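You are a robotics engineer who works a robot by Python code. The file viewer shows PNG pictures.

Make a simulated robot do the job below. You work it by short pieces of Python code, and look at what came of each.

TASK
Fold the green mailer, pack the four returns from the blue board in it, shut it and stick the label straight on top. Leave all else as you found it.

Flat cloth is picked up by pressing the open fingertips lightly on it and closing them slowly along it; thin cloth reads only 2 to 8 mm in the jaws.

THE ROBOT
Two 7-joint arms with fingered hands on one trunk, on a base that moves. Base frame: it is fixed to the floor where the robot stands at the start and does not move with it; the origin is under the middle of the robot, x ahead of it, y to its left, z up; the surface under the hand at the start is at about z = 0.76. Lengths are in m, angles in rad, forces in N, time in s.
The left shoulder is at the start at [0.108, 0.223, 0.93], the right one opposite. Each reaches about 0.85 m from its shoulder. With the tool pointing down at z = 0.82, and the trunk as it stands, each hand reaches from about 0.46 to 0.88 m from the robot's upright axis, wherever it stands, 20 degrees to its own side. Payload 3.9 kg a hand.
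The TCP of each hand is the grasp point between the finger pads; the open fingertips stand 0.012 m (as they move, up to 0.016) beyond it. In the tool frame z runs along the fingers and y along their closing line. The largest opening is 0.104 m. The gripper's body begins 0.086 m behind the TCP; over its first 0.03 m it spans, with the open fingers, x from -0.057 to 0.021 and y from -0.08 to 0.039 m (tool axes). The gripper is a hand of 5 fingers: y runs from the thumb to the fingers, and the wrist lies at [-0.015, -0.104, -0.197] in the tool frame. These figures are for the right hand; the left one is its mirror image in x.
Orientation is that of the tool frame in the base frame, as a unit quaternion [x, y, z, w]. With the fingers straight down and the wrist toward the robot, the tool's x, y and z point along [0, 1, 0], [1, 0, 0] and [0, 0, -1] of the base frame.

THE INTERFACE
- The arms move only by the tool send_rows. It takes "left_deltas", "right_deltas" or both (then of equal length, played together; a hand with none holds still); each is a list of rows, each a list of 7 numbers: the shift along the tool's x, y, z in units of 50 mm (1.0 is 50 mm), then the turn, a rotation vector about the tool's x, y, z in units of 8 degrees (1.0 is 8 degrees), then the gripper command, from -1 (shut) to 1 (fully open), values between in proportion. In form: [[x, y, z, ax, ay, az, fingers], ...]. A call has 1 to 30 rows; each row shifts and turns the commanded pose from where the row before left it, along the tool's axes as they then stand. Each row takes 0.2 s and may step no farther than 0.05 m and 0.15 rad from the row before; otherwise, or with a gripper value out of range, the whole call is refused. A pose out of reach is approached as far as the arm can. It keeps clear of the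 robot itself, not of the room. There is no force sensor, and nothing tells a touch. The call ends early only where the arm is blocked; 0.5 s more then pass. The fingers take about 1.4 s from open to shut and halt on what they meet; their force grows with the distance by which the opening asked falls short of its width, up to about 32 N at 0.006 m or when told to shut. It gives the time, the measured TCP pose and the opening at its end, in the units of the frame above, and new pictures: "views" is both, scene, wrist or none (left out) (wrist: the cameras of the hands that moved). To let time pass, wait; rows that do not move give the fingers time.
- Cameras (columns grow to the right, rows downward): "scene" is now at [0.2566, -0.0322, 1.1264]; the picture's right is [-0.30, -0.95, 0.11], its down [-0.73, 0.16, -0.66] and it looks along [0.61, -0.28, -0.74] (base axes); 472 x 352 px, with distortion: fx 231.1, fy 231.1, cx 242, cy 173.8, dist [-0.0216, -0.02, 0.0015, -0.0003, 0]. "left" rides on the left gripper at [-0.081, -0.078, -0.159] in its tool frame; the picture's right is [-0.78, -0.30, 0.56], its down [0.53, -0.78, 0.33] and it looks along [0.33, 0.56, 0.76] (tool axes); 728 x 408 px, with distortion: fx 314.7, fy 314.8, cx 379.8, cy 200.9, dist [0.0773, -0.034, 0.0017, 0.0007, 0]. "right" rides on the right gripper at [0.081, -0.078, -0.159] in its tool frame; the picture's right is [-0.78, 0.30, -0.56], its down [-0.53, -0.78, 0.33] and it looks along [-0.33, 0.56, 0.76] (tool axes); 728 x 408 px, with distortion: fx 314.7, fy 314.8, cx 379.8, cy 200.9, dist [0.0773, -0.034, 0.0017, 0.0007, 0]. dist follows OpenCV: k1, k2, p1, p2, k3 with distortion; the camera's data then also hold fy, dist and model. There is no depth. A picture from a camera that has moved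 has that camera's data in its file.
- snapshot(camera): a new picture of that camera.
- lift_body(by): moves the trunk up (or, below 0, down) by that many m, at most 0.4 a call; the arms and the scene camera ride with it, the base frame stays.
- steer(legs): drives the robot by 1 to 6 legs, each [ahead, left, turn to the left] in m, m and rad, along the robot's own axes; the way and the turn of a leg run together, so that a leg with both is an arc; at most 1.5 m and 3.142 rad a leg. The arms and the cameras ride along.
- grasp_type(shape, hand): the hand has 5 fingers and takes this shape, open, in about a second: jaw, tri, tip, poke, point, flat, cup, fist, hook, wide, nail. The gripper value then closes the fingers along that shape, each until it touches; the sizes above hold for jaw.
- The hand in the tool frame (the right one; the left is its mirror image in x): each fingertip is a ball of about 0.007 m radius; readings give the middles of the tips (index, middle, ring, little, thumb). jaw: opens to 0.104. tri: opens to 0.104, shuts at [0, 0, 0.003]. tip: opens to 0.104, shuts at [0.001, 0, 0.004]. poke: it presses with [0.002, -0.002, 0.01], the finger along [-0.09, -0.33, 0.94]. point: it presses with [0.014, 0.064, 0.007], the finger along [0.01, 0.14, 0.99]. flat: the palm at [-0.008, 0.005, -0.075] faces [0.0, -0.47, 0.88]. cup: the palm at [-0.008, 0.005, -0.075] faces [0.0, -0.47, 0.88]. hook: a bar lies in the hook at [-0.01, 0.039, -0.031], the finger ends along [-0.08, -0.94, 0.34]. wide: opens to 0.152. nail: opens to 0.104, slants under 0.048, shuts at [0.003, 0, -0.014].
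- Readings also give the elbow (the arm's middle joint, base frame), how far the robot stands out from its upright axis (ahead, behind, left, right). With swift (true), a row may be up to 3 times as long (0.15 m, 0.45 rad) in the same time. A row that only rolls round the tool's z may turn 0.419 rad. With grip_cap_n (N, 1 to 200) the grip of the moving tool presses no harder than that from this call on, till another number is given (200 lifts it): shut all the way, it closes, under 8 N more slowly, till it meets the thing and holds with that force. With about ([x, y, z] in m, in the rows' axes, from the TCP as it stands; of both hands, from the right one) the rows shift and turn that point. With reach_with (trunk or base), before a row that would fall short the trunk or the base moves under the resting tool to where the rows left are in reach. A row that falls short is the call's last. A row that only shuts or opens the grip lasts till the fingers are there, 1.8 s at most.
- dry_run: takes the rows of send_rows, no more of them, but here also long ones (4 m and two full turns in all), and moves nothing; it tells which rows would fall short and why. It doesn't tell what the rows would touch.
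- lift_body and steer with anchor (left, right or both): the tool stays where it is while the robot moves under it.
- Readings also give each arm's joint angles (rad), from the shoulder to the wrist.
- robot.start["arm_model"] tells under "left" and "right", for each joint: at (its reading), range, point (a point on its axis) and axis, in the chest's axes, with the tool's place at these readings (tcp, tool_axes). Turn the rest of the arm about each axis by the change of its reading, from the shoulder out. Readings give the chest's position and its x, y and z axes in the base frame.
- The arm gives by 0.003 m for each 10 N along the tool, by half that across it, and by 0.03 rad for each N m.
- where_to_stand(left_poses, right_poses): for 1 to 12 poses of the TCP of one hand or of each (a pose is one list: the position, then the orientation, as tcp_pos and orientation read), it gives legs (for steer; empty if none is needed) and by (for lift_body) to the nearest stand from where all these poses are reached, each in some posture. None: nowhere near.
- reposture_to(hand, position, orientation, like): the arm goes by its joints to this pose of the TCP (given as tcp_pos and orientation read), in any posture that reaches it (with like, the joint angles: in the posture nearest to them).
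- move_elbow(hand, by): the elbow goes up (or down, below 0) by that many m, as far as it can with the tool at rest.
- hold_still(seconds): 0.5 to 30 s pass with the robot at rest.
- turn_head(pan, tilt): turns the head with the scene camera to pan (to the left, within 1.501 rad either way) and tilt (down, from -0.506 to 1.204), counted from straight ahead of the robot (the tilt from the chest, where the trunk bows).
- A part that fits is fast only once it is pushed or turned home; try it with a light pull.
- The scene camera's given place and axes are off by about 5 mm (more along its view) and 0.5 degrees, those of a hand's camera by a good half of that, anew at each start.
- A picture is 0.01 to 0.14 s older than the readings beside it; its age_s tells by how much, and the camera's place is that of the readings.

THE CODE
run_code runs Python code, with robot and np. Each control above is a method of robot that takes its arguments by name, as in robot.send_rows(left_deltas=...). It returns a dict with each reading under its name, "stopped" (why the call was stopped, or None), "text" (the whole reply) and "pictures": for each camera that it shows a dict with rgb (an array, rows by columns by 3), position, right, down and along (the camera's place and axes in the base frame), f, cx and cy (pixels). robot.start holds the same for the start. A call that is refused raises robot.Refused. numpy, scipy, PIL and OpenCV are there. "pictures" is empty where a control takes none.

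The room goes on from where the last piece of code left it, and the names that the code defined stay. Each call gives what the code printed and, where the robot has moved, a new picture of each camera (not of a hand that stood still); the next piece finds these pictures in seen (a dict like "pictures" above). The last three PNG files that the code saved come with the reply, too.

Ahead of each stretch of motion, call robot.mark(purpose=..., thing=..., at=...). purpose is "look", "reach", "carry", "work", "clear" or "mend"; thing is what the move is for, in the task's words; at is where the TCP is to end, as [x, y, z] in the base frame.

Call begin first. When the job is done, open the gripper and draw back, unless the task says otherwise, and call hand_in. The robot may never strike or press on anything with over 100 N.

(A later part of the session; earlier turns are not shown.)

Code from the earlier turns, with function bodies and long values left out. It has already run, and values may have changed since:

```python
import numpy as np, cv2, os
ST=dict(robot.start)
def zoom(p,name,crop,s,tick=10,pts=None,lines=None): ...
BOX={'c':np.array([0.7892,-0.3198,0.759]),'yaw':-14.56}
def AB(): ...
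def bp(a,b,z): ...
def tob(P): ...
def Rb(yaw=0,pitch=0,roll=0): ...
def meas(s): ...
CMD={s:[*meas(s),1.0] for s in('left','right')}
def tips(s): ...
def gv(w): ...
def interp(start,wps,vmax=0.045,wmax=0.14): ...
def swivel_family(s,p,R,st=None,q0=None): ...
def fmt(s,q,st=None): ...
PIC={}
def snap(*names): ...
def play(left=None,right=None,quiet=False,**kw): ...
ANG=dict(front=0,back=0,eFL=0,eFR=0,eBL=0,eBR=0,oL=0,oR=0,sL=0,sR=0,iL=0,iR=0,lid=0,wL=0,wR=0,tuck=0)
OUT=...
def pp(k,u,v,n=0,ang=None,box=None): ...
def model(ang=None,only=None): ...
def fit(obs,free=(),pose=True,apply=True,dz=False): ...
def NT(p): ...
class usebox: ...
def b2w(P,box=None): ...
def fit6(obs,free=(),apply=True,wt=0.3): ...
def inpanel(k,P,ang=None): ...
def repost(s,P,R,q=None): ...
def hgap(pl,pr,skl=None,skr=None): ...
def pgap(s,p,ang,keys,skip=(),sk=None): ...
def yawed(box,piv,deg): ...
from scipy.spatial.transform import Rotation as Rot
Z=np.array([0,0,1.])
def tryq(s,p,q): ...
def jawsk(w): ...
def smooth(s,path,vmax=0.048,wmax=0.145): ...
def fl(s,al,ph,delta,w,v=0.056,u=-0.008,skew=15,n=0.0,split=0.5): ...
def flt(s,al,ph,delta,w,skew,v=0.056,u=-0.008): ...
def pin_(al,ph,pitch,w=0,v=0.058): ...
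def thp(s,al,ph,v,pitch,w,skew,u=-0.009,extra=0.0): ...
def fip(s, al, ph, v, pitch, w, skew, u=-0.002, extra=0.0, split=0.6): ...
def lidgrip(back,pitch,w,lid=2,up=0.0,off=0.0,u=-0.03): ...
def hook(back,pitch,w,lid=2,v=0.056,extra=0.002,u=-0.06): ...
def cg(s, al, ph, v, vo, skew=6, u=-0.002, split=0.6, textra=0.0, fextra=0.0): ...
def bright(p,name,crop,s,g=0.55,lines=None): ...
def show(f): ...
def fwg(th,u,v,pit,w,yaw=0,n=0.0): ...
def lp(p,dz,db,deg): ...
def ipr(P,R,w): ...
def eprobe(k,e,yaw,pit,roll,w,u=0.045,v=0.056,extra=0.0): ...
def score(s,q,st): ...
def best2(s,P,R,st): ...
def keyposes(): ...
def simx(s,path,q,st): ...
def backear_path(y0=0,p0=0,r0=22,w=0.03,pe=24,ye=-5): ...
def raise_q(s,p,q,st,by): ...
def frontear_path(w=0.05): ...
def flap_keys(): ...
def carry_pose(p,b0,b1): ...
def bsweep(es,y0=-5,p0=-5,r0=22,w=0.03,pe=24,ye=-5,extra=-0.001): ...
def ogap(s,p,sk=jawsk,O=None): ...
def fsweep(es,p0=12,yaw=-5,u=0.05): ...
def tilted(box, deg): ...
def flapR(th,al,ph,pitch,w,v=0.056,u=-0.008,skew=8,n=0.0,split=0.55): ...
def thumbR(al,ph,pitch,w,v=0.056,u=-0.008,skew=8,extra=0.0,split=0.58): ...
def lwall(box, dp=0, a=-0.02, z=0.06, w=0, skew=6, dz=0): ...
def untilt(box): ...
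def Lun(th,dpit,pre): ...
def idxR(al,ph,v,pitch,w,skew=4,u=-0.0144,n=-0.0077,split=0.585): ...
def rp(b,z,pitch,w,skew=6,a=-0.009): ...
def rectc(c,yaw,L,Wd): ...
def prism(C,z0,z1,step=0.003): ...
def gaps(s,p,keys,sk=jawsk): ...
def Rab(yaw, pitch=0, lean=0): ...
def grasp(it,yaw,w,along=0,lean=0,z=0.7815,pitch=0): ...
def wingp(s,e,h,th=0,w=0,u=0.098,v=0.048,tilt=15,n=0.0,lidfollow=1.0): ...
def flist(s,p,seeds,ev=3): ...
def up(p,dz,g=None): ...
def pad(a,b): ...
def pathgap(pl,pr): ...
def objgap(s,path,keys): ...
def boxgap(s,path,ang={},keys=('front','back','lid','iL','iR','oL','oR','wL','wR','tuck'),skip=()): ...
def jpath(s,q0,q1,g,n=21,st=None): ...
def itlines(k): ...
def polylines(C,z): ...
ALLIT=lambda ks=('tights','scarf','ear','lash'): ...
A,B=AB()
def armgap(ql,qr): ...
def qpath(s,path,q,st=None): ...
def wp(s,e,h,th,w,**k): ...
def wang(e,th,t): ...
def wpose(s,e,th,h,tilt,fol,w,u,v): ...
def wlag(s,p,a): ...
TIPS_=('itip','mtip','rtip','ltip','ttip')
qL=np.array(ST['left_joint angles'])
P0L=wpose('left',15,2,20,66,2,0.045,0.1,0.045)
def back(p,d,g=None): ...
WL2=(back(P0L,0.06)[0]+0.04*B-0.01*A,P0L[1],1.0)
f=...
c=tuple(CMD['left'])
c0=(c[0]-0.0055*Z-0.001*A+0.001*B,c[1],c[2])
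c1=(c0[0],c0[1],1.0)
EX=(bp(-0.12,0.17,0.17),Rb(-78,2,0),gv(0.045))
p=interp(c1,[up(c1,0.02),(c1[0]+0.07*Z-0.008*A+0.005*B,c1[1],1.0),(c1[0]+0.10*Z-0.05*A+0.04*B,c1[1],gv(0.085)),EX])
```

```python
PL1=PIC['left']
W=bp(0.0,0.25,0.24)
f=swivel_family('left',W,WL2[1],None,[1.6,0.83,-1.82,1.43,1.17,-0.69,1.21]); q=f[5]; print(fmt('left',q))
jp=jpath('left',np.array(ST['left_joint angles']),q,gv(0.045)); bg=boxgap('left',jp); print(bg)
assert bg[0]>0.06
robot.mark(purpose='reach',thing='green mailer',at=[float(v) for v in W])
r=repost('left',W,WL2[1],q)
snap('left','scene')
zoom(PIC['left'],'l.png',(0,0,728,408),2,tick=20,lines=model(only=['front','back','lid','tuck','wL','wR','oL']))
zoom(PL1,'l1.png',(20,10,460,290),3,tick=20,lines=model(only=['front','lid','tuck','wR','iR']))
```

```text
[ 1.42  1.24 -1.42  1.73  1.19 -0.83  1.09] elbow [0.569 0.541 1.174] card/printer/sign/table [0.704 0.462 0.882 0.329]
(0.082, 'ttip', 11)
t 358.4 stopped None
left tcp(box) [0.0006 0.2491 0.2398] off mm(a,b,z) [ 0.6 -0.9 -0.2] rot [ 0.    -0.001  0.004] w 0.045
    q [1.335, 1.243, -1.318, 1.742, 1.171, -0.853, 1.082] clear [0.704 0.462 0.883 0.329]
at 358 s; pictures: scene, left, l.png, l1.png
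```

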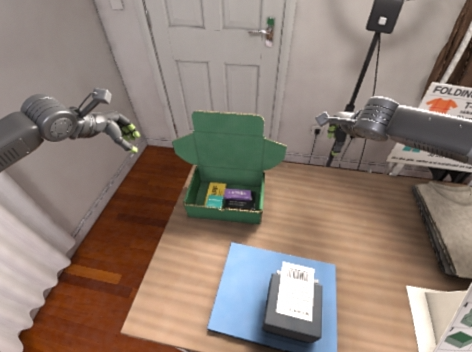

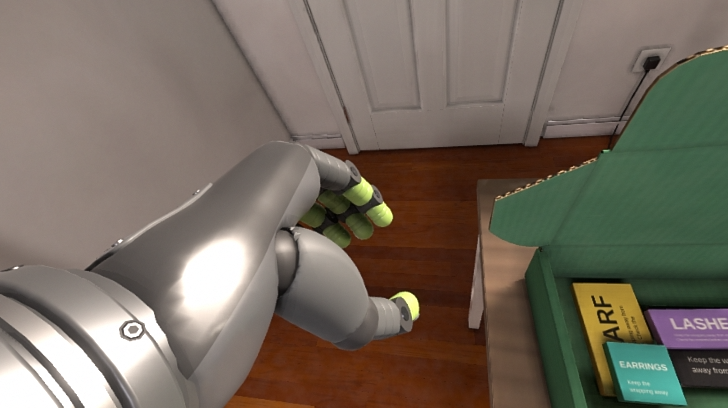

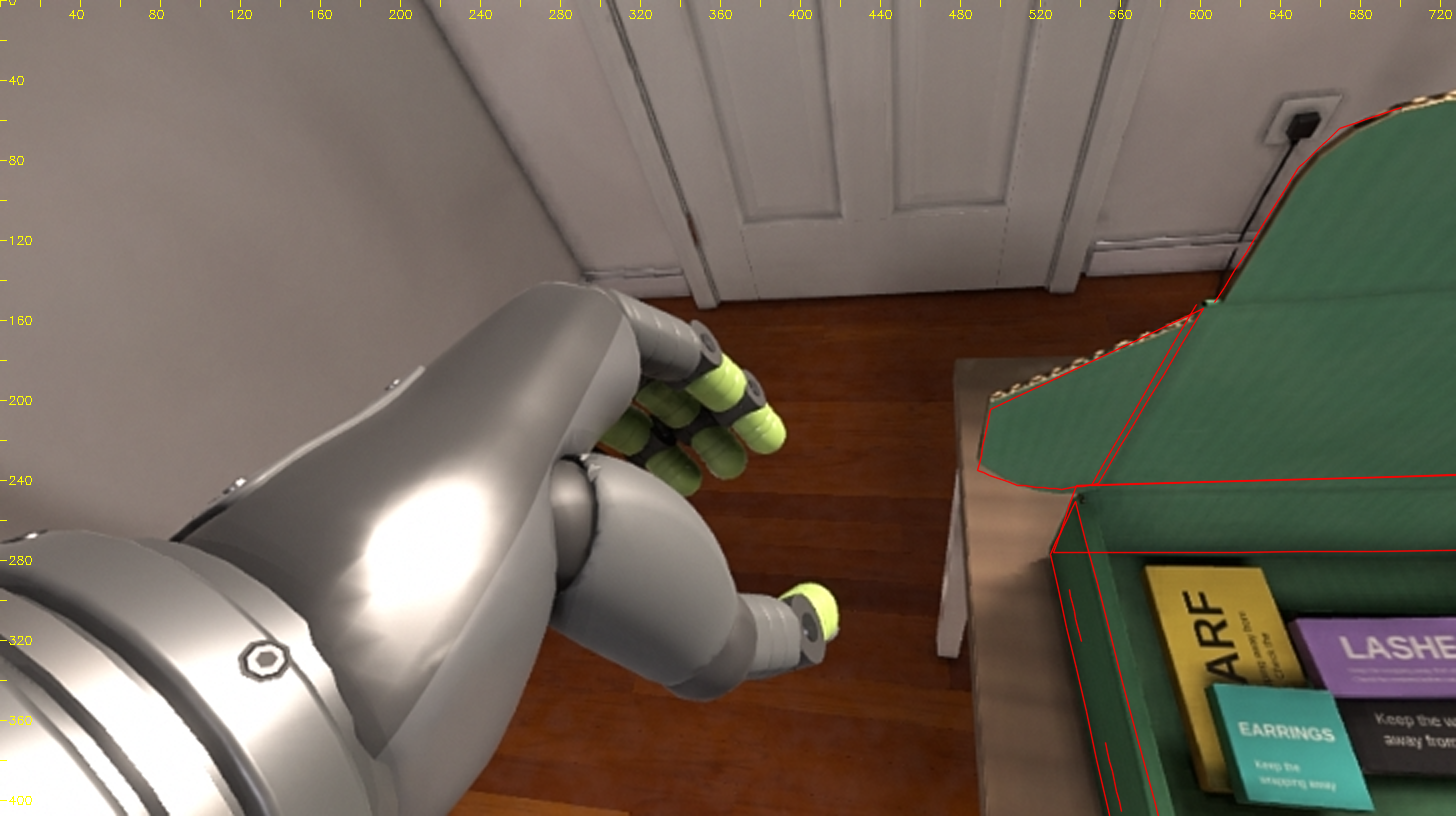

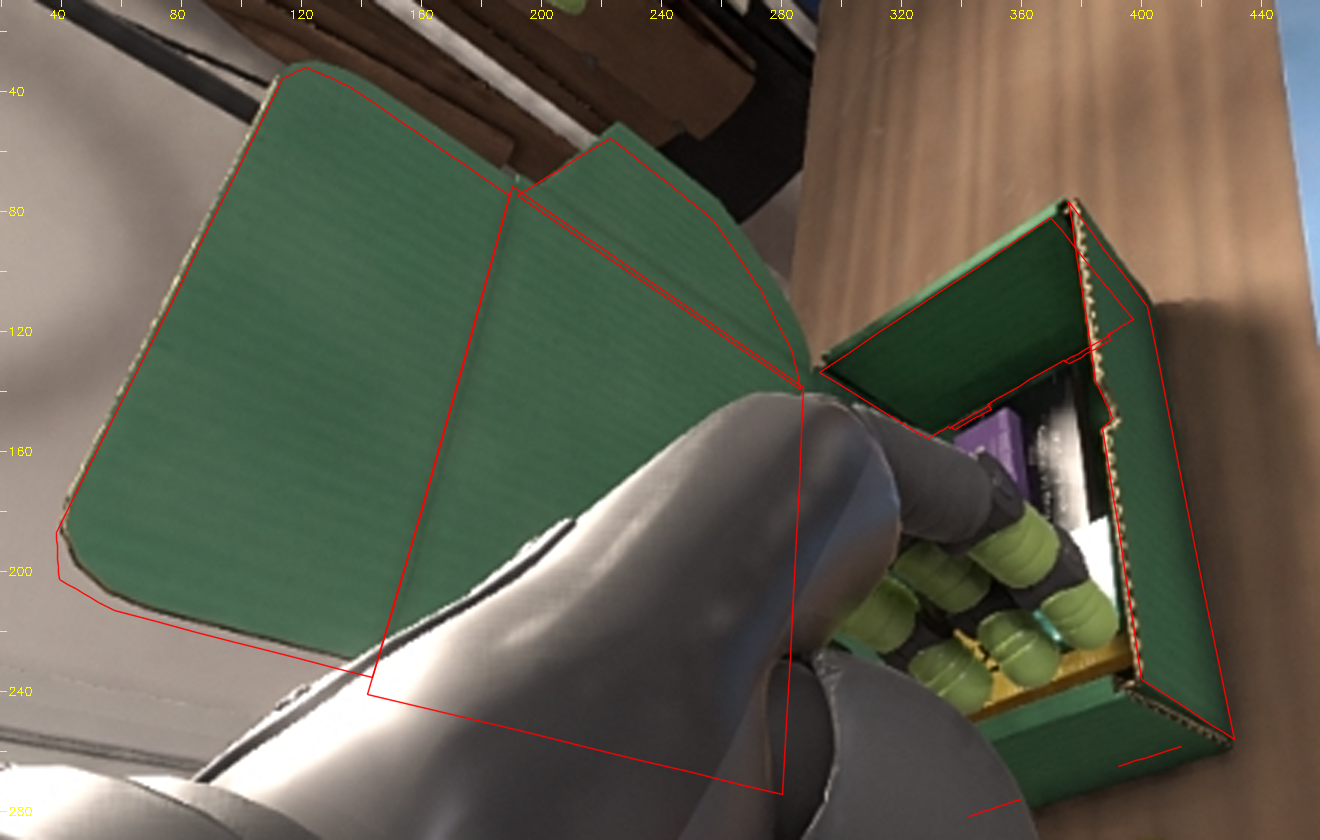

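```python
PL2=PIC['left']; PR2,=snap('right')
zoom(PR2,'r.png',(0,40,160,280),4,tick=20,lines=model(only=['lid','wR','oR']))
zoom(PL2,'l.png',(470,30,728,290),4,tick=20,lines=model(only=['lid','tuck','wL']))
print(OUT['front'])
```

```text
[(-0.116, 0), (-0.116, 0.0768), (-0.0117, 0.0768), (0, 0.066), (0.0117, 0.0768), (0.116, 0.0768), (0.116, 0)]
at 358 s; pictures: r.png, l.png
```

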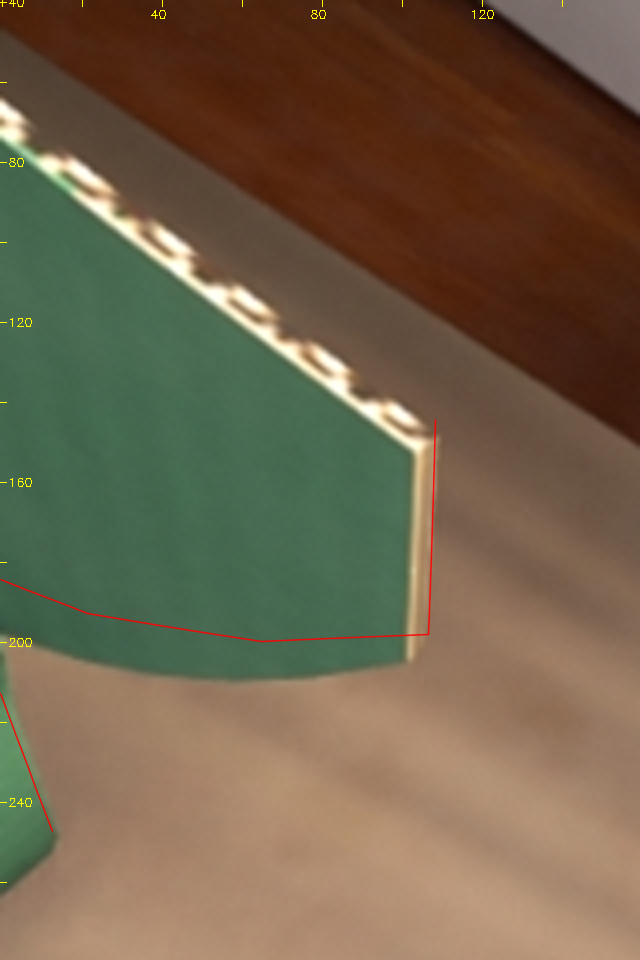

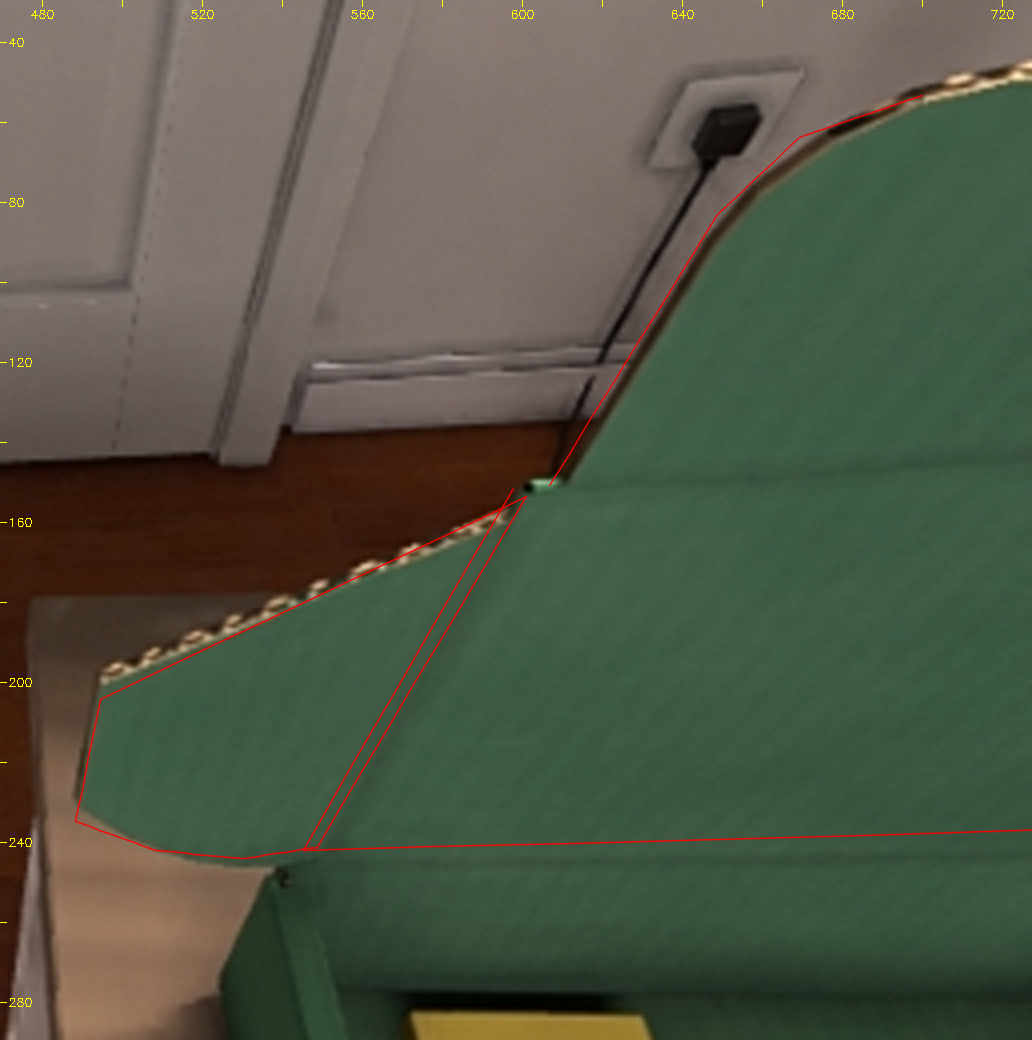

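```python
obs=[(PL1,'wR',0.1163,0.07,225.3,50.3),(PL1,'lid',-0.1083,0.1485,191.7,68.3),(PL1,'front',-0.116,0.0768,377.3,76.3),(PL1,'front',0.116,0.0768,398,237),(PL1,'front',0.116,0,430.3,257),(PL1,'front',-0.116,0,402.3,111.3),
(PL1,'tuck',(-0.088,0.07),(0.088,0.07),109.7,39.7,'l'),(PL1,'tuck',(-0.088,0.07),(0.088,0.07),42.3,176.3,'l'),(PL1,'tuck',(0.103,0),(0.103,0.055),86.3,217,'l'),
(PL2,'wL',0.1163,0.07,495,198.5),(PL2,'wL',0.061,0.07,488.8,230),(PL2,'lid',0.1083,0.1485,601,150.8),(PL2,'tuck',(-0.088,0.07),(0.088,0.07),719.8,48,'l'),(PL2,'tuck',(0.103,0),(0.103,0.055),630,120,'l'),
(PR2,'wR',0.1163,0.07,106,150),(PR2,'wR',0.061,0.07,103.5,203)]
fit(obs,free=('lid','wL','wR','tuck','front'))
qR=np.array(ST['right_joint angles'])
def tpose(t,th,pit,w,u=-0.015,v=0.05,yaw=0,dz=0):
    a=dict(ANG); a['lid']=th+(90-ANG['back']); a['tuck']=t
    R=Rb(yaw,pit,0); off=np.array([0.002,0,0.0035])
    return (pp('tuck',u,v,0,a)-R@off+dz*Z,R,gv(w) if w>0 else -1.0),a
th0=ANG['lid']-(90-ANG['back']); print('th0',th0)
T0,_=tpose(0,th0,5,0.035,u=0.008)
pa=interp(tuple(CMD['right']),[(bp(0.07,-0.23,0.30),Rb(0,8,0),gv(0.04)),(T0[0]+0.055*Z-0.08*B,T0[1],T0[2]),up(T0,0.045),T0])
q1,t=simx('right',pa,qR,None); print(t,boxgap('right',pa))
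arc=[tpose(t,th0,np.interp(t,[0,20,100],[5,18,76]),0,u=0.008) for t in range(0,101,5)]
q2,t=simx('right',[x[0] for x in arc],q1,None); print(t)
for p,a in arc[::4]: print(a['tuck'],np.round(tob(p[0]),3),pgap('right',p,a,['tuck','lid','front'],skip=TIPS_,sk=jawsk),hgap(tuple(CMD['left']),p,jawsk,jawsk))
```

```text
box [0.8514 0.0207 0.761 ] yaw -16.64 moved [-1.  -0.6  0. ] {'lid': np.float64(8.1), 'wL': np.float64(11.6), 'wR': np.float64(-0.3), 'tuck': np.float64(-2.1), 'front': np.float64(86.9)} res [-0.5  2.8  0.3  0.9 -0.7  0.1  0.6  0.1  0.1 -0.5  1.2 -0.2  1.9  0.8  1.9 -0.3  0.4 -0.3 -0.2 -0.   0.7  0.6  1.4  0.1  1.8  1.8  1.2]
th0 2.4925795479318538
card 0.208 prn 0.376 tab 0.339 err 0.000 |q6| 0.94 jump 0.15 marg 0.26 q [ 1.78 -0.13 -1.78  0.94  1.17 -1.18  1.23] (0.014, 'rtip', 9)
card 0.304 prn 0.168 tab 0.166 err 0.000 |q6| 1.17 jump 0.10 marg 0.08 q [ 1.5  -0.32 -2.47  1.23 -0.06 -1.83  2.39]
0 [0.077 0.006 0.282] {'tuck': (0.001, 'l'), 'lid': (0.058, 'l'), 'front': (0.248, 't')} (0.099, 'c', 'c')
20 [0.059 0.006 0.278] {'tuck': (0.003, 'l'), 'lid': (0.057, 'l'), 'front': (0.23, 't')} (0.084, 'c', 'c')
40 [0.044 0.006 0.268] {'tuck': (0.004, 'l'), 'lid': (0.056, 'm'), 'front': (0.207, 't')} (0.097, 'c', 'c')
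60 [0.033 0.006 0.254] {'tuck': (0.005, 't'), 'lid': (0.054, 'm'), 'front': (0.183, 't')} (0.134, 'c', 'c')
80 [0.027 0.006 0.237] {'tuck': (0.003, 't'), 'lid': (0.053, 'm'), 'front': (0.145, 'w')} (0.16, 't', 'c')
100 [0.027 0.006 0.219] {'tuck': (0.002, 't'), 'lid': (0.051, 'm'), 'front': (0.086, 'w')} (0.169, 'ttip', 'c')
at 358 s; pictures: none, as the robot has not moved
```

```python
A,B=AB()
UT,VT=-0.015,0.045
T0,aT0=tpose(ANG['tuck'],th0,12,0.036,u=UT,v=VT)
pre=(T0[0]+0.05*Z-0.004*A,T0[1],T0[2])
pa=interp(tuple(CMD['right']),[(bp(0.07,-0.22,0.30),Rb(0,11,0),gv(0.04)),(pre[0]+0.004*Z-0.09*B,T0[1],T0[2]),pre])
q1,t=simx('right',pa,qR,None); print(len(pa),t,boxgap('right',pa),boxgap('right',interp(pre,[T0])))
robot.mark(purpose='reach',thing='green mailer tuck flap',at=[float(v) for v in T0[0]])
r=play(right=pa,views='both',grip_cap_n=200)
zoom(PIC['right'],'r.png',(0,0,728,408),2,tick=20,lines=model(only=['front','lid','tuck','wL','wR']),pts=tips('right'))
```

```text
9 card 0.207 prn 0.374 tab 0.338 err 0.000 |q6| 0.94 jump 0.11 marg 0.39 q [ 1.85 -0.02 -1.75  1.15  1.05 -1.23  1.34] (0.027, 'ttip', 8) (0.013, 'l', 1)
t 361.4 stopped None
right tcp(box) [ 0.0735 -0.0163  0.3267] off mm(a,b,z) [-1.1  0.7 -0.3] rot [ 0.001  0.002 -0.002] w 0.0371
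    q [1.84, -0.007, -1.731, 1.175, 1.03, -1.243, 1.351] clear [0.306 0.384 0.492 0.425]
at 361 s; pictures: scene, right, r.png
```

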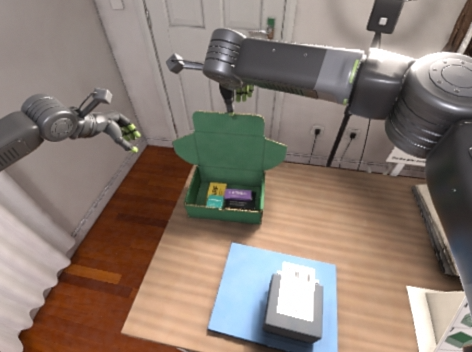

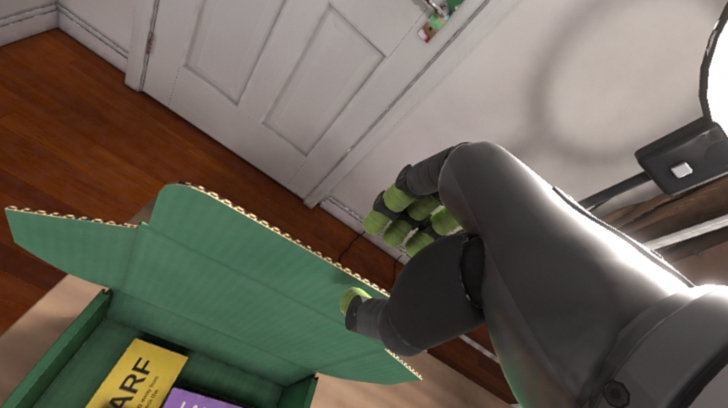

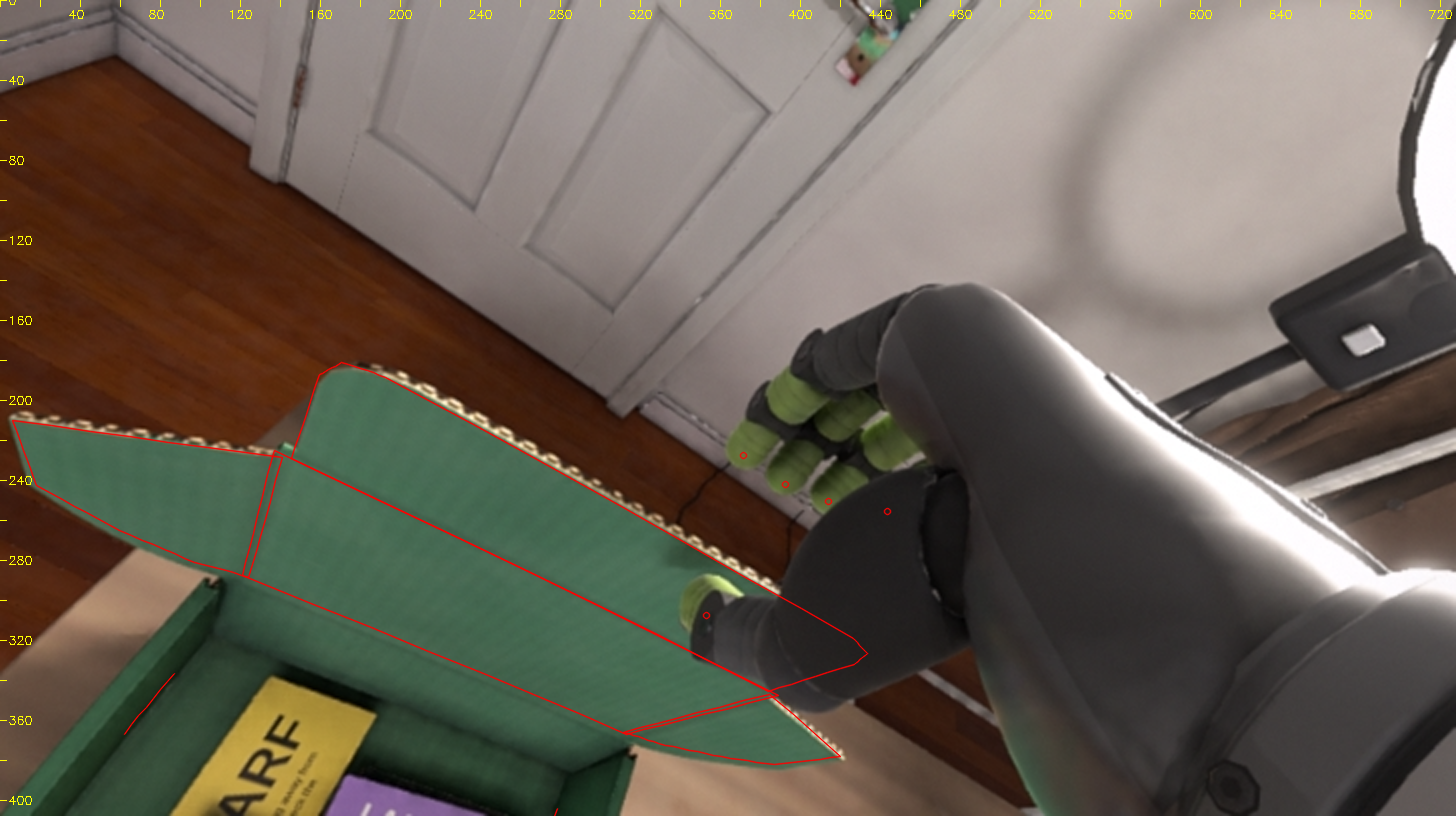

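```python
p=interp(tuple(CMD['right']),[up(T0,0.015),T0])+[(T0[0],T0[1],-1.0)]
r=play(right=p,views='none',grip_cap_n=200)
mp,mR=meas('right'); print(np.round((tips('right')-mp)@mR,4))
PITT=lambda t: np.interp(t,[0,5,10,20,40,70,100],[17,25,32,41,51,63,76])
robot.mark(purpose='work',thing='green mailer tuck flap',at=[float(v) for v in tpose(100,th0,76,0,UT,VT)[0][0]])
arc=[tpose(t,th0,PITT(t),0,UT,VT,dz=-0.0015)[0] for t in (1,5,10,17,25)]
r=play(right=smooth('right',arc),views='both')
a=dict(ANG); a['tuck']=25
zoom(PIC['right'],'r.png',(0,0,728,408),2,tick=20,lines=model(a,only=['front','lid','tuck','wL','wR']),pts=tips('right'))
```

```text
t 364.4 stopped None
right tcp(box) [ 0.0778 -0.0185  0.2748] off mm(a,b,z) [-0.8 -1.5 -2.2] rot [ 0.002  0.003 -0.   ] w 0.0003
    q [1.778, -0.007, -1.798, 1.187, 0.974, -1.185, 1.419] clear [0.294 0.376 0.481 0.373]
[[ 0.0064  0.0046  0.0025]
 [-0.0103  0.0031  0.0028]
 [-0.0273  0.0009 -0.0002]
 [-0.0413  0.0017 -0.0129]
 [ 0.001  -0.007   0.0022]]
t 365.8 stopped None
right tcp(box) [ 0.0547 -0.0169  0.2708] off mm(a,b,z) [-1.8  0.1  1.3] rot [0.001 0.006 0.003] w 0.0
    q [1.752, -0.012, -2.03, 1.536, 0.312, -1.426, 2.004] clear [0.289 0.299 0.479 0.326]
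at 366 s; pictures: scene, right, r.png
```

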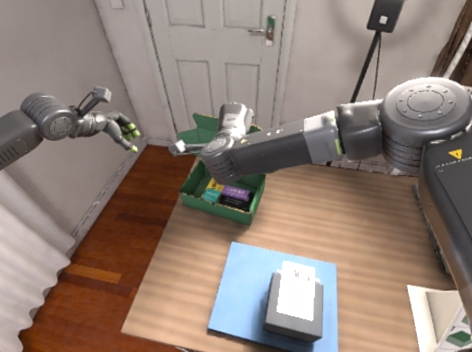

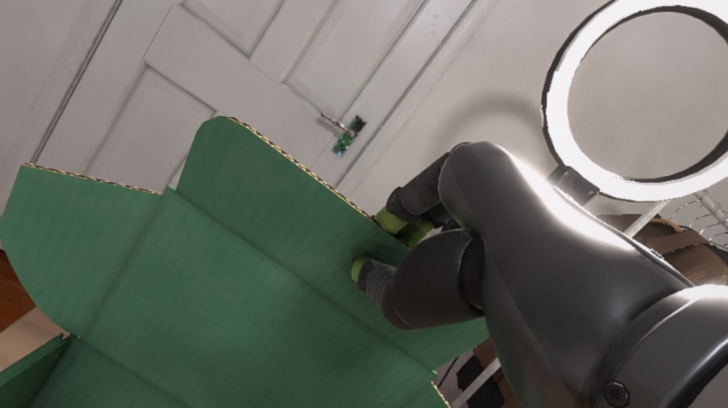

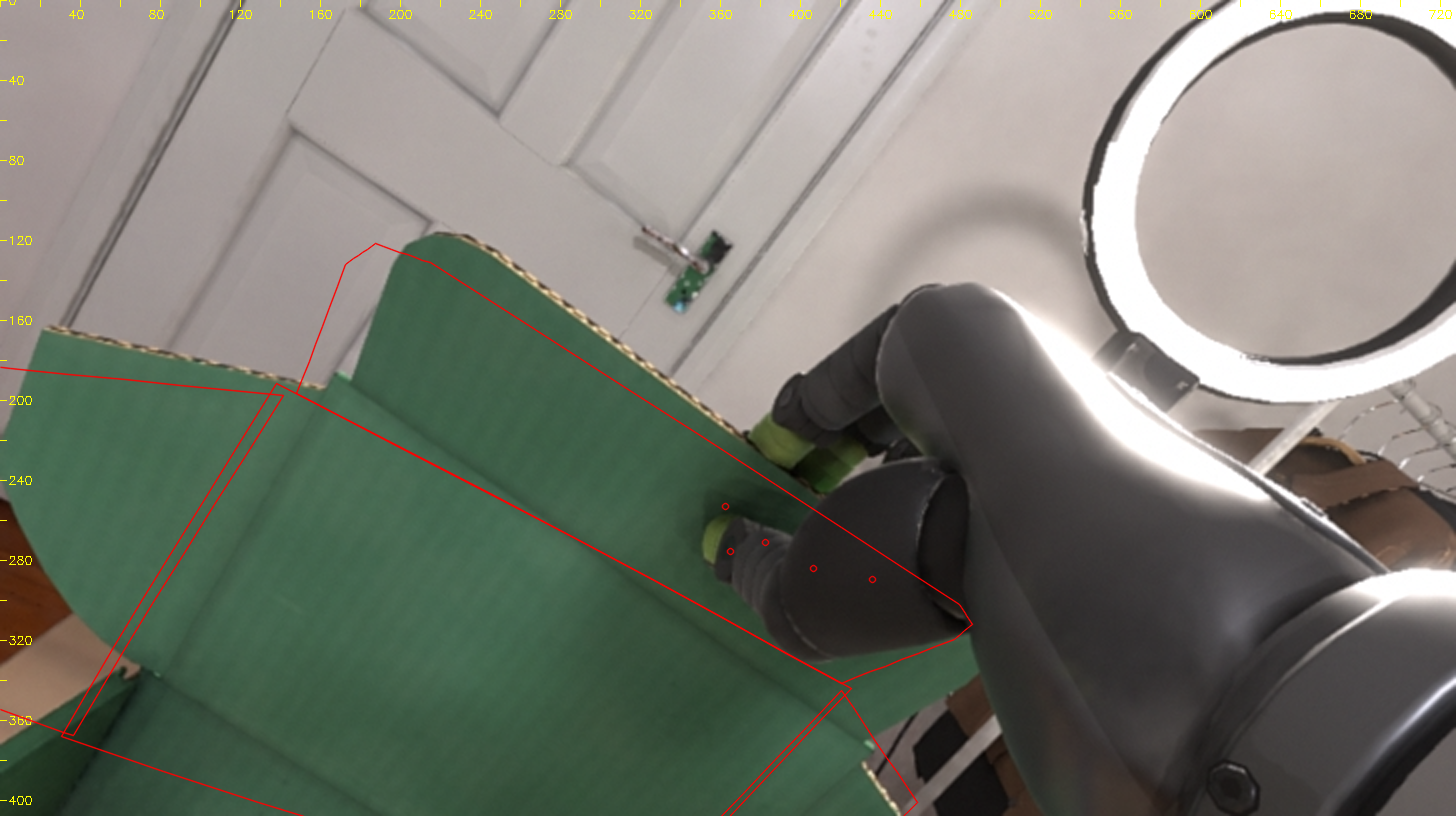

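```python
PRa,PLa,PSa=snap('right','left','scene')
BOX0=dict(BOX); 
zoom(PLa,'l.png',(430,20,728,408),3,tick=20)
zoom(PSa,'s.png',(160,95,300,235),7,tick=10)
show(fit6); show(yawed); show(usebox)
```

```text
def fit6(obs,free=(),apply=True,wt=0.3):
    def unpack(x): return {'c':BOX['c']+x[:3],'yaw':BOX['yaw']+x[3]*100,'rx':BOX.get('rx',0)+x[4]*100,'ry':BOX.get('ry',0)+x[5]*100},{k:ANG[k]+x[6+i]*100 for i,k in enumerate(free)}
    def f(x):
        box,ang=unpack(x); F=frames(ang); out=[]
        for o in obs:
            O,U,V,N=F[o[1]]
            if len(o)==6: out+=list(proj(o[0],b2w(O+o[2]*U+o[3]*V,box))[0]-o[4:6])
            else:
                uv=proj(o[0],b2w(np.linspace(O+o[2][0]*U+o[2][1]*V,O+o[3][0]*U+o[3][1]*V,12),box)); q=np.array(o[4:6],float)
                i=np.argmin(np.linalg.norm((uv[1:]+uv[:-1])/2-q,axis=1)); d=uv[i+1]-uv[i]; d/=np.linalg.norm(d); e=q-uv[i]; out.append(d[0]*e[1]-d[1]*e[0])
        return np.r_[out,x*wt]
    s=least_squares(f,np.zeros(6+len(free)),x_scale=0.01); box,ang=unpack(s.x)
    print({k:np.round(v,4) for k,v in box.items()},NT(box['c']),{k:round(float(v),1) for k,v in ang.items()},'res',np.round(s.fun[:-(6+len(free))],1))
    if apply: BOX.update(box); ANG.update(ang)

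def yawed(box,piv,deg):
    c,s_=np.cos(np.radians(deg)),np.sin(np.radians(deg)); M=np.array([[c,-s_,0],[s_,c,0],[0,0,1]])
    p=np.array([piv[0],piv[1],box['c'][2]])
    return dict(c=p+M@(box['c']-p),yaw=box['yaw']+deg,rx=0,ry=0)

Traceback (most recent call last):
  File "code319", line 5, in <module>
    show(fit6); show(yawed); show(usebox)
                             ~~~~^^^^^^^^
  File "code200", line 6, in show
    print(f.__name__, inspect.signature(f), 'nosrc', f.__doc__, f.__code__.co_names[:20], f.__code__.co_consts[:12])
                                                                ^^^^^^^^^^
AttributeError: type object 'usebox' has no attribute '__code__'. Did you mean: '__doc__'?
at 366 s; pictures: l.png, s.png
```

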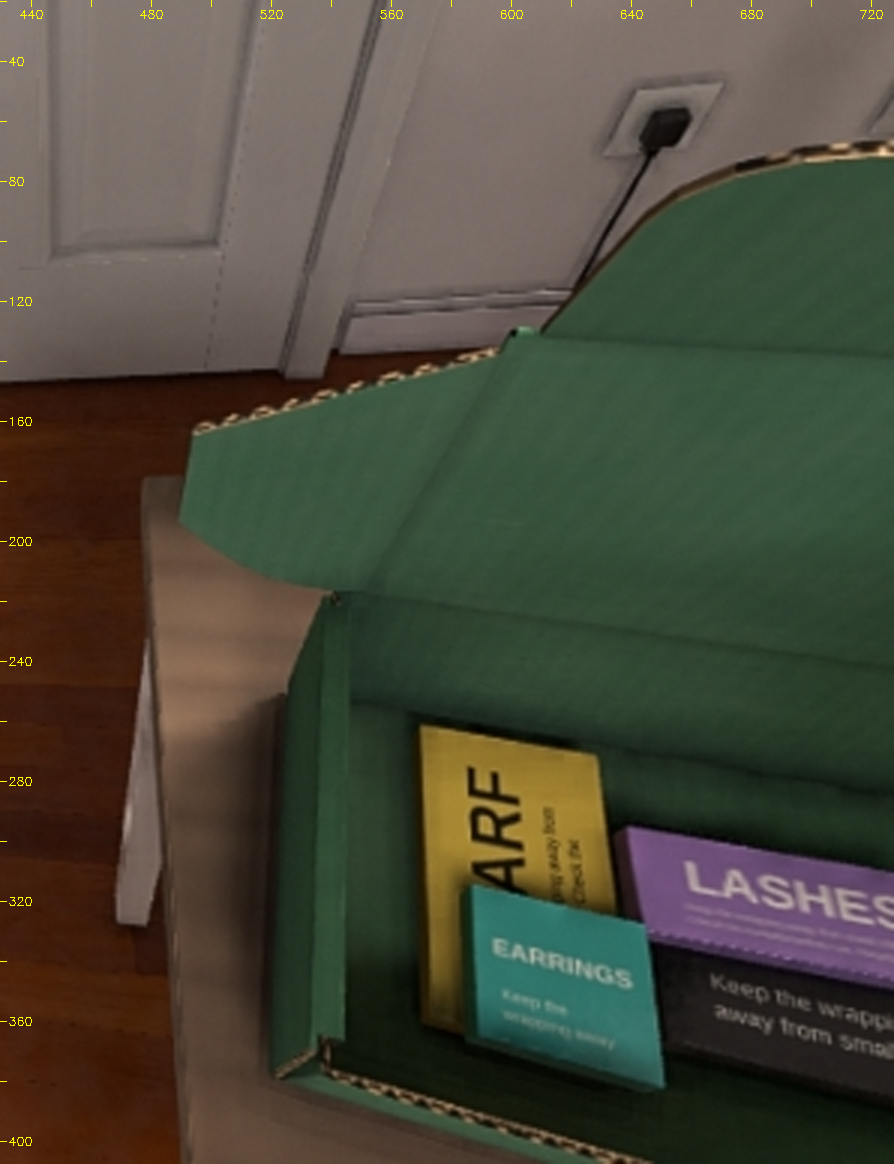

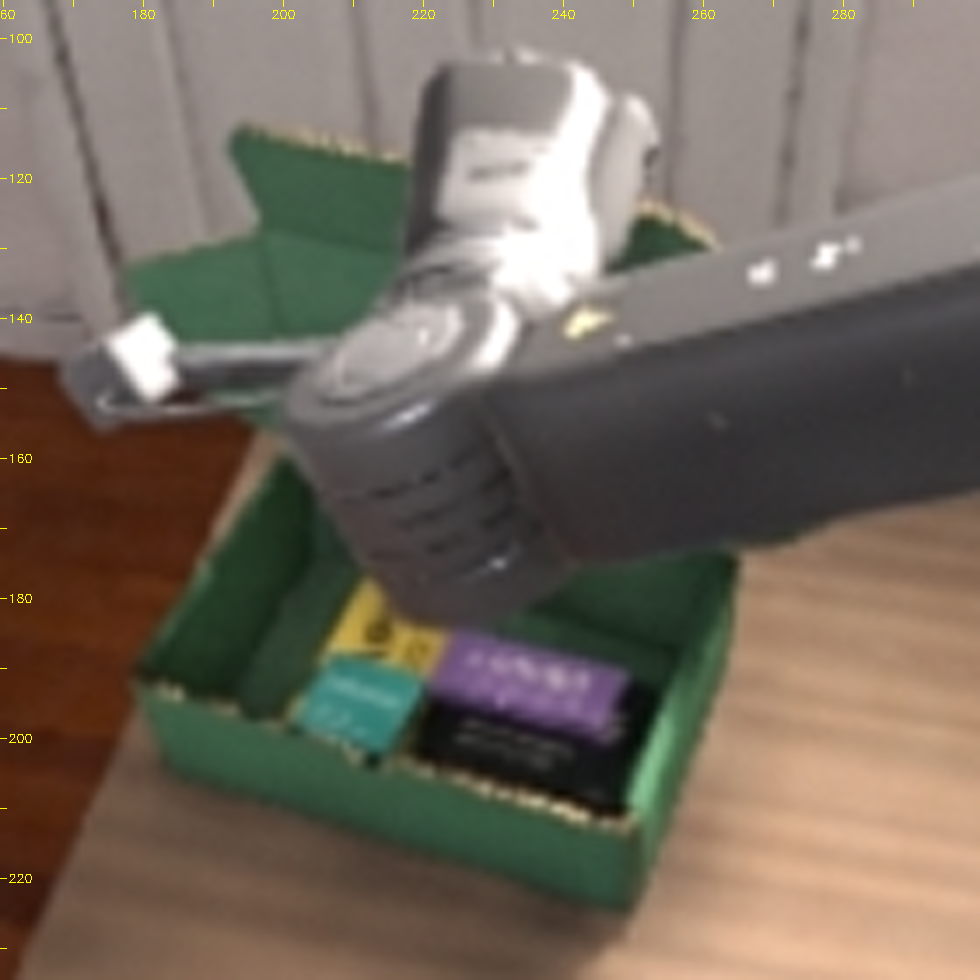

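```python
ANG['tuck']=25
obs=[(PLa,'wL',0.1163,0.07,494.3,163.7),(PLa,'wL',0.061,0.07,490,193),(PLa,'lid',0.1083,0.1485,600.7,129.7),(PLa,'tuck',(-0.088,0.07),(0.088,0.07),719.7,69.7,'l'),(PLa,'tuck',(0.103,0),(0.103,0.055),629.7,108,'l'),
(PLa,'front',0.116,0.0768,537,377.3),(PLa,'front',0.116,0,522,378.3),(PLa,'front',(0.0117,0.0768),(0.116,0.0768),636.3,405.7,'l'),(PLa,'back',0.116,0,525.7,249.7),
(PRa,'wL',0.1163,0.07,22.8,163.3),(PRa,'lid',0.1083,0.1485,168.8,186.3),(PRa,'lid',-0.1083,0.1485,436.8,371.3),(PRa,'tuck',(-0.088,0.07),(0.088,0.07),249.8,127.3,'l'),(PRa,'tuck',(-0.088,0.07),(0.088,0.07),359.8,208.8,'l'),(PRa,'lid',0.1083,0,74.8,335.8),
(PSa,'front',0.116,0.0768,178.7,191.7),(PSa,'front',-0.116,0.0768,249.9,212.6),(PSa,'front',-0.116,0,249.6,224.9),(PSa,'front',0.116,0,182.7,205.7)]
fit6(obs,free=('lid','tuck','wL'))
print(np.round(inpanel(tips('right'),'tuck'),4) if 'inpanel' in globals() else '')
for sa in(1,-1):
    for sb in(1,-1): print(sa,sb,np.round(b2w(np.array([sa*0.079,sb*0.12,0]))[2]-0.761,4),np.round(NT(b2w(np.array([sa*0.079,sb*0.12,0]))),3))
```

```text
{'c': array([0.8683, 0.0294, 0.7595]), 'yaw': np.float64(-28.8643), 'rx': np.float64(0.5367), 'ry': np.float64(-1.4251)} [0.808 0.319] {'lid': 11.3, 'tuck': 14.2, 'wL': 12.1} res [ 0.7 -2.6 -0.6 -1.3  0.8 -3.3 -4.3  1.1  1.5  2.3  1.2  2.8  2.   2.  -2.5 -2.4 -0.3 -2.7 -1.7 -2.1  2.1  3.3  4.5  4.4 -1.3 -0.1  1.  -0.   0.9 -0.   0.3
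  1.1 -0.5]
Traceback (most recent call last):
  File "code320", line 7, in <module>
    print(np.round(inpanel(tips('right'),'tuck'),4) if 'inpanel' in globals() else '')
                   ~~~~~~~^^^^^^^^^^^^^^^^^^^^^^
  File "code98", line 23, in inpanel
    O,U,V,N=frames(ang)[k]; d=(np.atleast_2d(P)-BOX['c'])@BM()-O; return np.round(np.c_[d@U,d@V,d@N],4)
            ~~~~~~~~~~~^^^
TypeError: unhashable type: 'numpy.ndarray'
at 366 s; pictures: none, as the robot has not moved
```

```python
fit6(obs,free=('lid','tuck','wL','back','front'))
print(inpanel('tuck',tips('right')))
for sa in(1,-1):
    for sb in(1,-1): print(sa,sb,np.round(b2w(np.array([sa*0.079,sb*0.12,0]))[2]-0.761,4),np.round(NT(b2w(np.array([sa*0.079,sb*0.12,0]))),3))
zoom(PLa,'l.png',(430,20,728,408),3,tick=20,lines=model(only=['front','back','lid','tuck','wL','oL','iL']))
zoom(PRa,'r.png',(0,80,520,408),2.6,tick=20,lines=model(only=['back','lid','tuck','wL','wR','iL']),pts=tips('right'))
```

```text
{'c': array([0.8687, 0.0286, 0.7587]), 'yaw': np.float64(-28.9641), 'rx': np.float64(0.4009), 'ry': np.float64(-2.2358)} [0.809 0.318] {'lid': 7.4, 'tuck': 15.6, 'wL': 11.5, 'back': 86.5, 'front': 88.6} res [ 0.8 -2.9 -0.5 -0.6  1.4 -3.4 -3.9  0.6  1.3 -0.   1.3  2.1 -0.2  2.6 -3.  -2.4 -1.1 -2.6 -2.1 -0.8  2.2  3.   3.9  1.2  1.5  0.4  0.9  0.2  0.7  0.1  0.4
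  1.5 -0.3]
[[-0.011   0.0447 -0.0038]
 [-0.0278  0.0434 -0.0032]
 [-0.0453  0.045  -0.005 ]
 [-0.0596  0.0561 -0.0043]
 [-0.0189  0.0424  0.0077]]
1 1 0.0016 [0.906 0.423]
1 -1 -0.0001 [0.867 0.187]
-1 1 -0.0046 [0.75  0.449]
-1 -1 -0.0062 [0.711 0.212]
at 366 s; pictures: l.png, r.png
```

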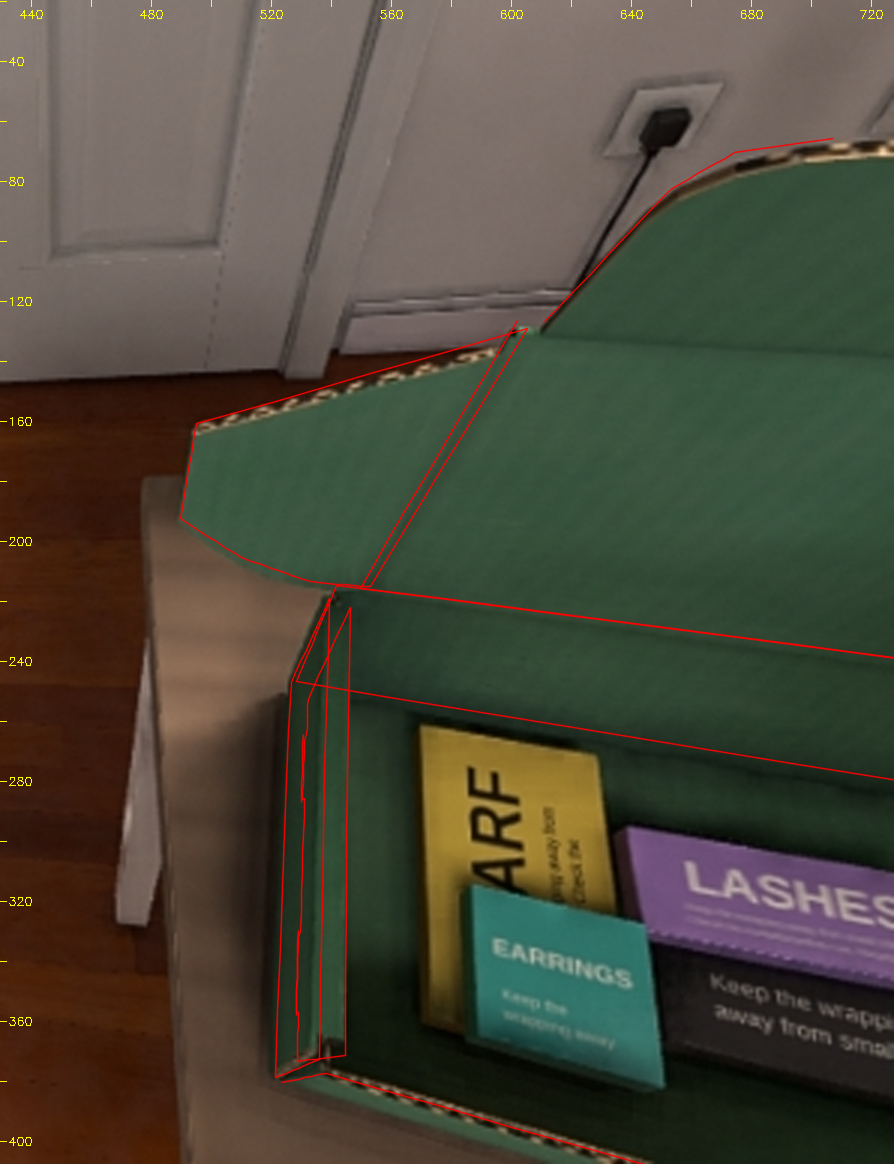

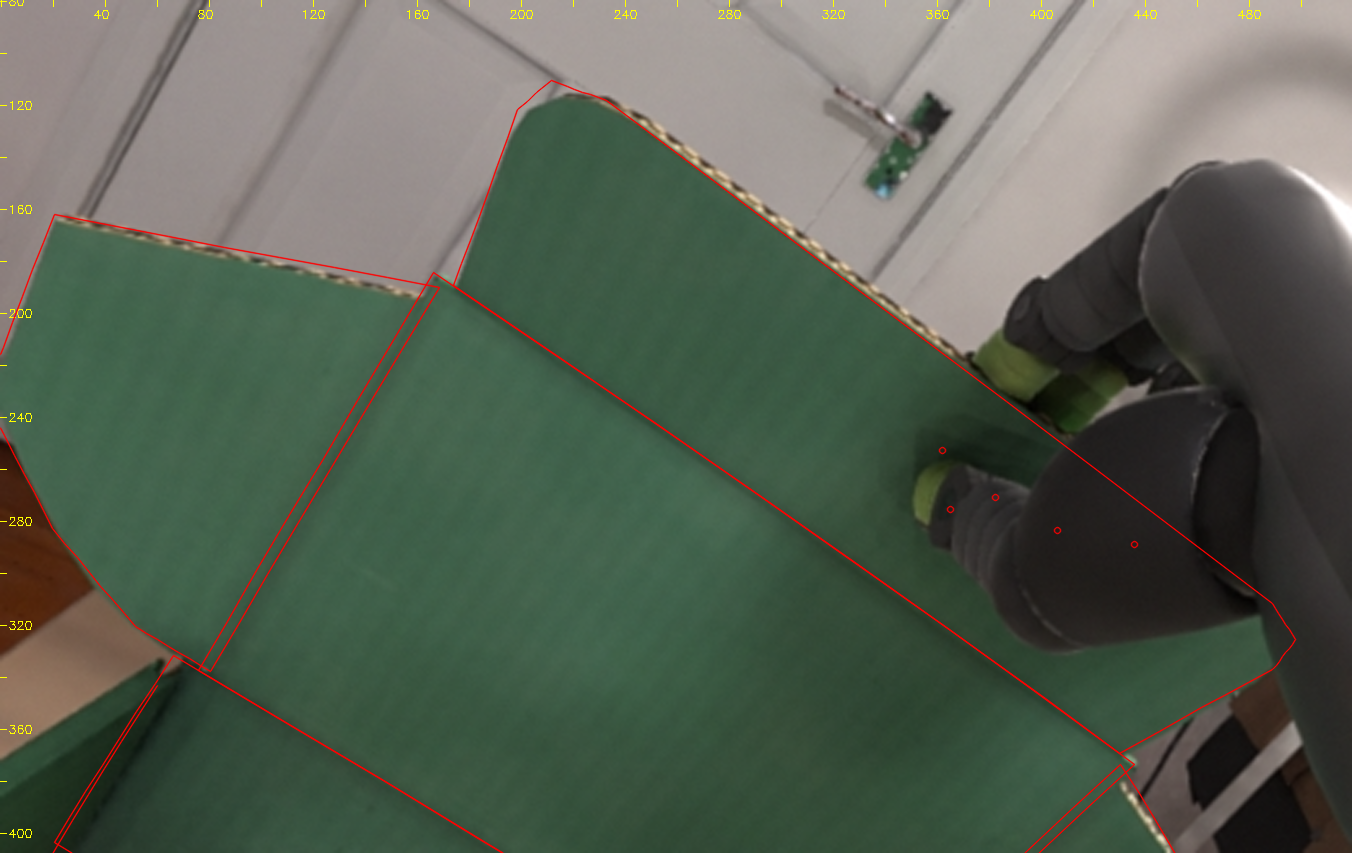

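```python
BOX.update(rx=0,ry=0); BOX['c']=np.r_[BOX['c'][:2],0.761]; ANG['back']=85.0; ANG['front']=86.5
fit(obs,free=('lid','tuck','wL'))
A,B=AB(); th1=ANG['lid']-(90-ANG['back']); print('th',th1)
mp,mR=meas('right'); pin=mp+mR@np.array([0.002,0,0.0035]); uvn=inpanel('tuck',pin)[0]; print(uvn,np.round(tob(pin),4))
Rrel=Rb(0,0,0).T@CMD['right'][1]; print(np.round(Rot.from_matrix(Rb(0,44,0).T@CMD['right'][1]).as_rotvec()*57.3,1))
BOXa=dict(BOX); Rc0=CMD['right'][1].copy(); Pc0=CMD['right'][0].copy(); t1=ANG['tuck']
def tarc(t,dyaw,pit,th,dz=0):
    box=yawed(BOXa,pin,dyaw); a=dict(ANG); a['tuck']=t; a['lid']=th+(90-ANG['back'])
    P=pp('tuck',uvn[0],uvn[1],uvn[2],a,box)
    Rz=Rot.from_euler('z',dyaw,degrees=True).as_matrix(); Bv=np.array([-np.sin(np.radians(BOXa['yaw'])),np.cos(np.radians(BOXa['yaw'])),0])
    R=Rz@Rot.from_rotvec(-Bv*np.radians(pit)).as_matrix()@Rc0
    return (P-R@np.array([0.002,0,0.0035])+(Pc0-mp)+dz*Z,R,-1.0),a,box
seq=[(t1+1,5,0,th1),(t1+5,10,1,th1),(t1+12,14,4,th1-0.5),(40,15,8,th1-1)]
p=[tarc(*x)[0] for x in seq]
q1,t=simx('right',smooth('right',p),np.array(ST['right_joint angles']),None); print(t)
seq2=[(t,15,np.interp(t,[40,70,100],[8,20,32]),th1-1) for t in range(50,101,10)]
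q2,t=simx('right',[tarc(*x)[0] for x in seq2],q1,None); print(t)
print([np.round(x[0]-Pc0,4).tolist() for x in p], np.round(tarc(*seq2[-1])[0][1][:,2],2))
```

```text
box [0.8661 0.0295 0.761 ] yaw -29.36 moved [-2.7 -0.4  0. ] {'lid': np.float64(11.8), 'tuck': np.float64(14.0), 'wL': np.float64(12.0)} res [ 0.1 -2.5 -0.4 -1.1 -1.  -3.  -4.5  3.1  1.4  1.3  1.8  3.6  1.7  3.1 -1.1 -1.5  1.7 -3.5 -0.8 -2.   2.   4.3  4.5  4.8  0.7 -0.3  0.3 -0.3  0.4 -0.2  0.3
  0.9 -0.6]
th 6.765881941801592
[-0.0168  0.044   0.0019] [ 0.0504 -0.0168  0.2682]
[ 0.5  8.8 -9.2]
card 0.265 prn 0.237 tab 0.298 err 0.000 |q6| 1.24 jump 0.12 marg 0.42 q [ 1.73  0.11 -2.15  1.67 -0.05 -1.3   2.13]
card 0.250 prn 0.120 tab 0.168 err 0.000 |q6| 1.37 jump 0.09 marg 0.21 q [ 1.49 -0.03 -2.36  1.43 -0.49 -1.64  2.28]
[[-0.0006, 0.0001, -0.0003], [-0.0031, 0.0008, -0.0017], [-0.006, 0.0012, -0.0043], [-0.0125, 0.0026, -0.0112]] [ 0.96 -0.09 -0.26]
at 366 s; pictures: none, as the robot has not moved
```

```python
r=play(right=smooth('right',p),views='both')
_,a,box=tarc(*seq[-1]); BOX.update(box); ANG.update(a)
PRa,PLa,PSa=snap('right','left','scene')
zoom(PLa,'l.png',(430,20,728,408),3,tick=20,lines=model(only=['front','back','lid','tuck','wL','oL','iL']))
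zoom(PRa,'r.png',(0,80,520,408),2.6,tick=20,lines=model(only=['back','lid','tuck','wL','wR','iL']),pts=tips('right'))
zoom(PSa,'s.png',(160,95,300,235),7,tick=10,lines=model(only=['front','wL']))
```

```text
t 367.1 stopped None
right tcp(box) [ 0.0347 -0.023   0.2639] off mm(a,b,z) [-3.4 -0.1  5.5] rot [ 0.001 -0.002 -0.002] w 0.0004
    q [1.642, 0.148, -2.028, 1.681, -0.101, -1.309, 2.005] clear [0.245 0.243 0.445 0.305]
at 367 s; pictures: scene, right, l.png, r.png, s.png
```

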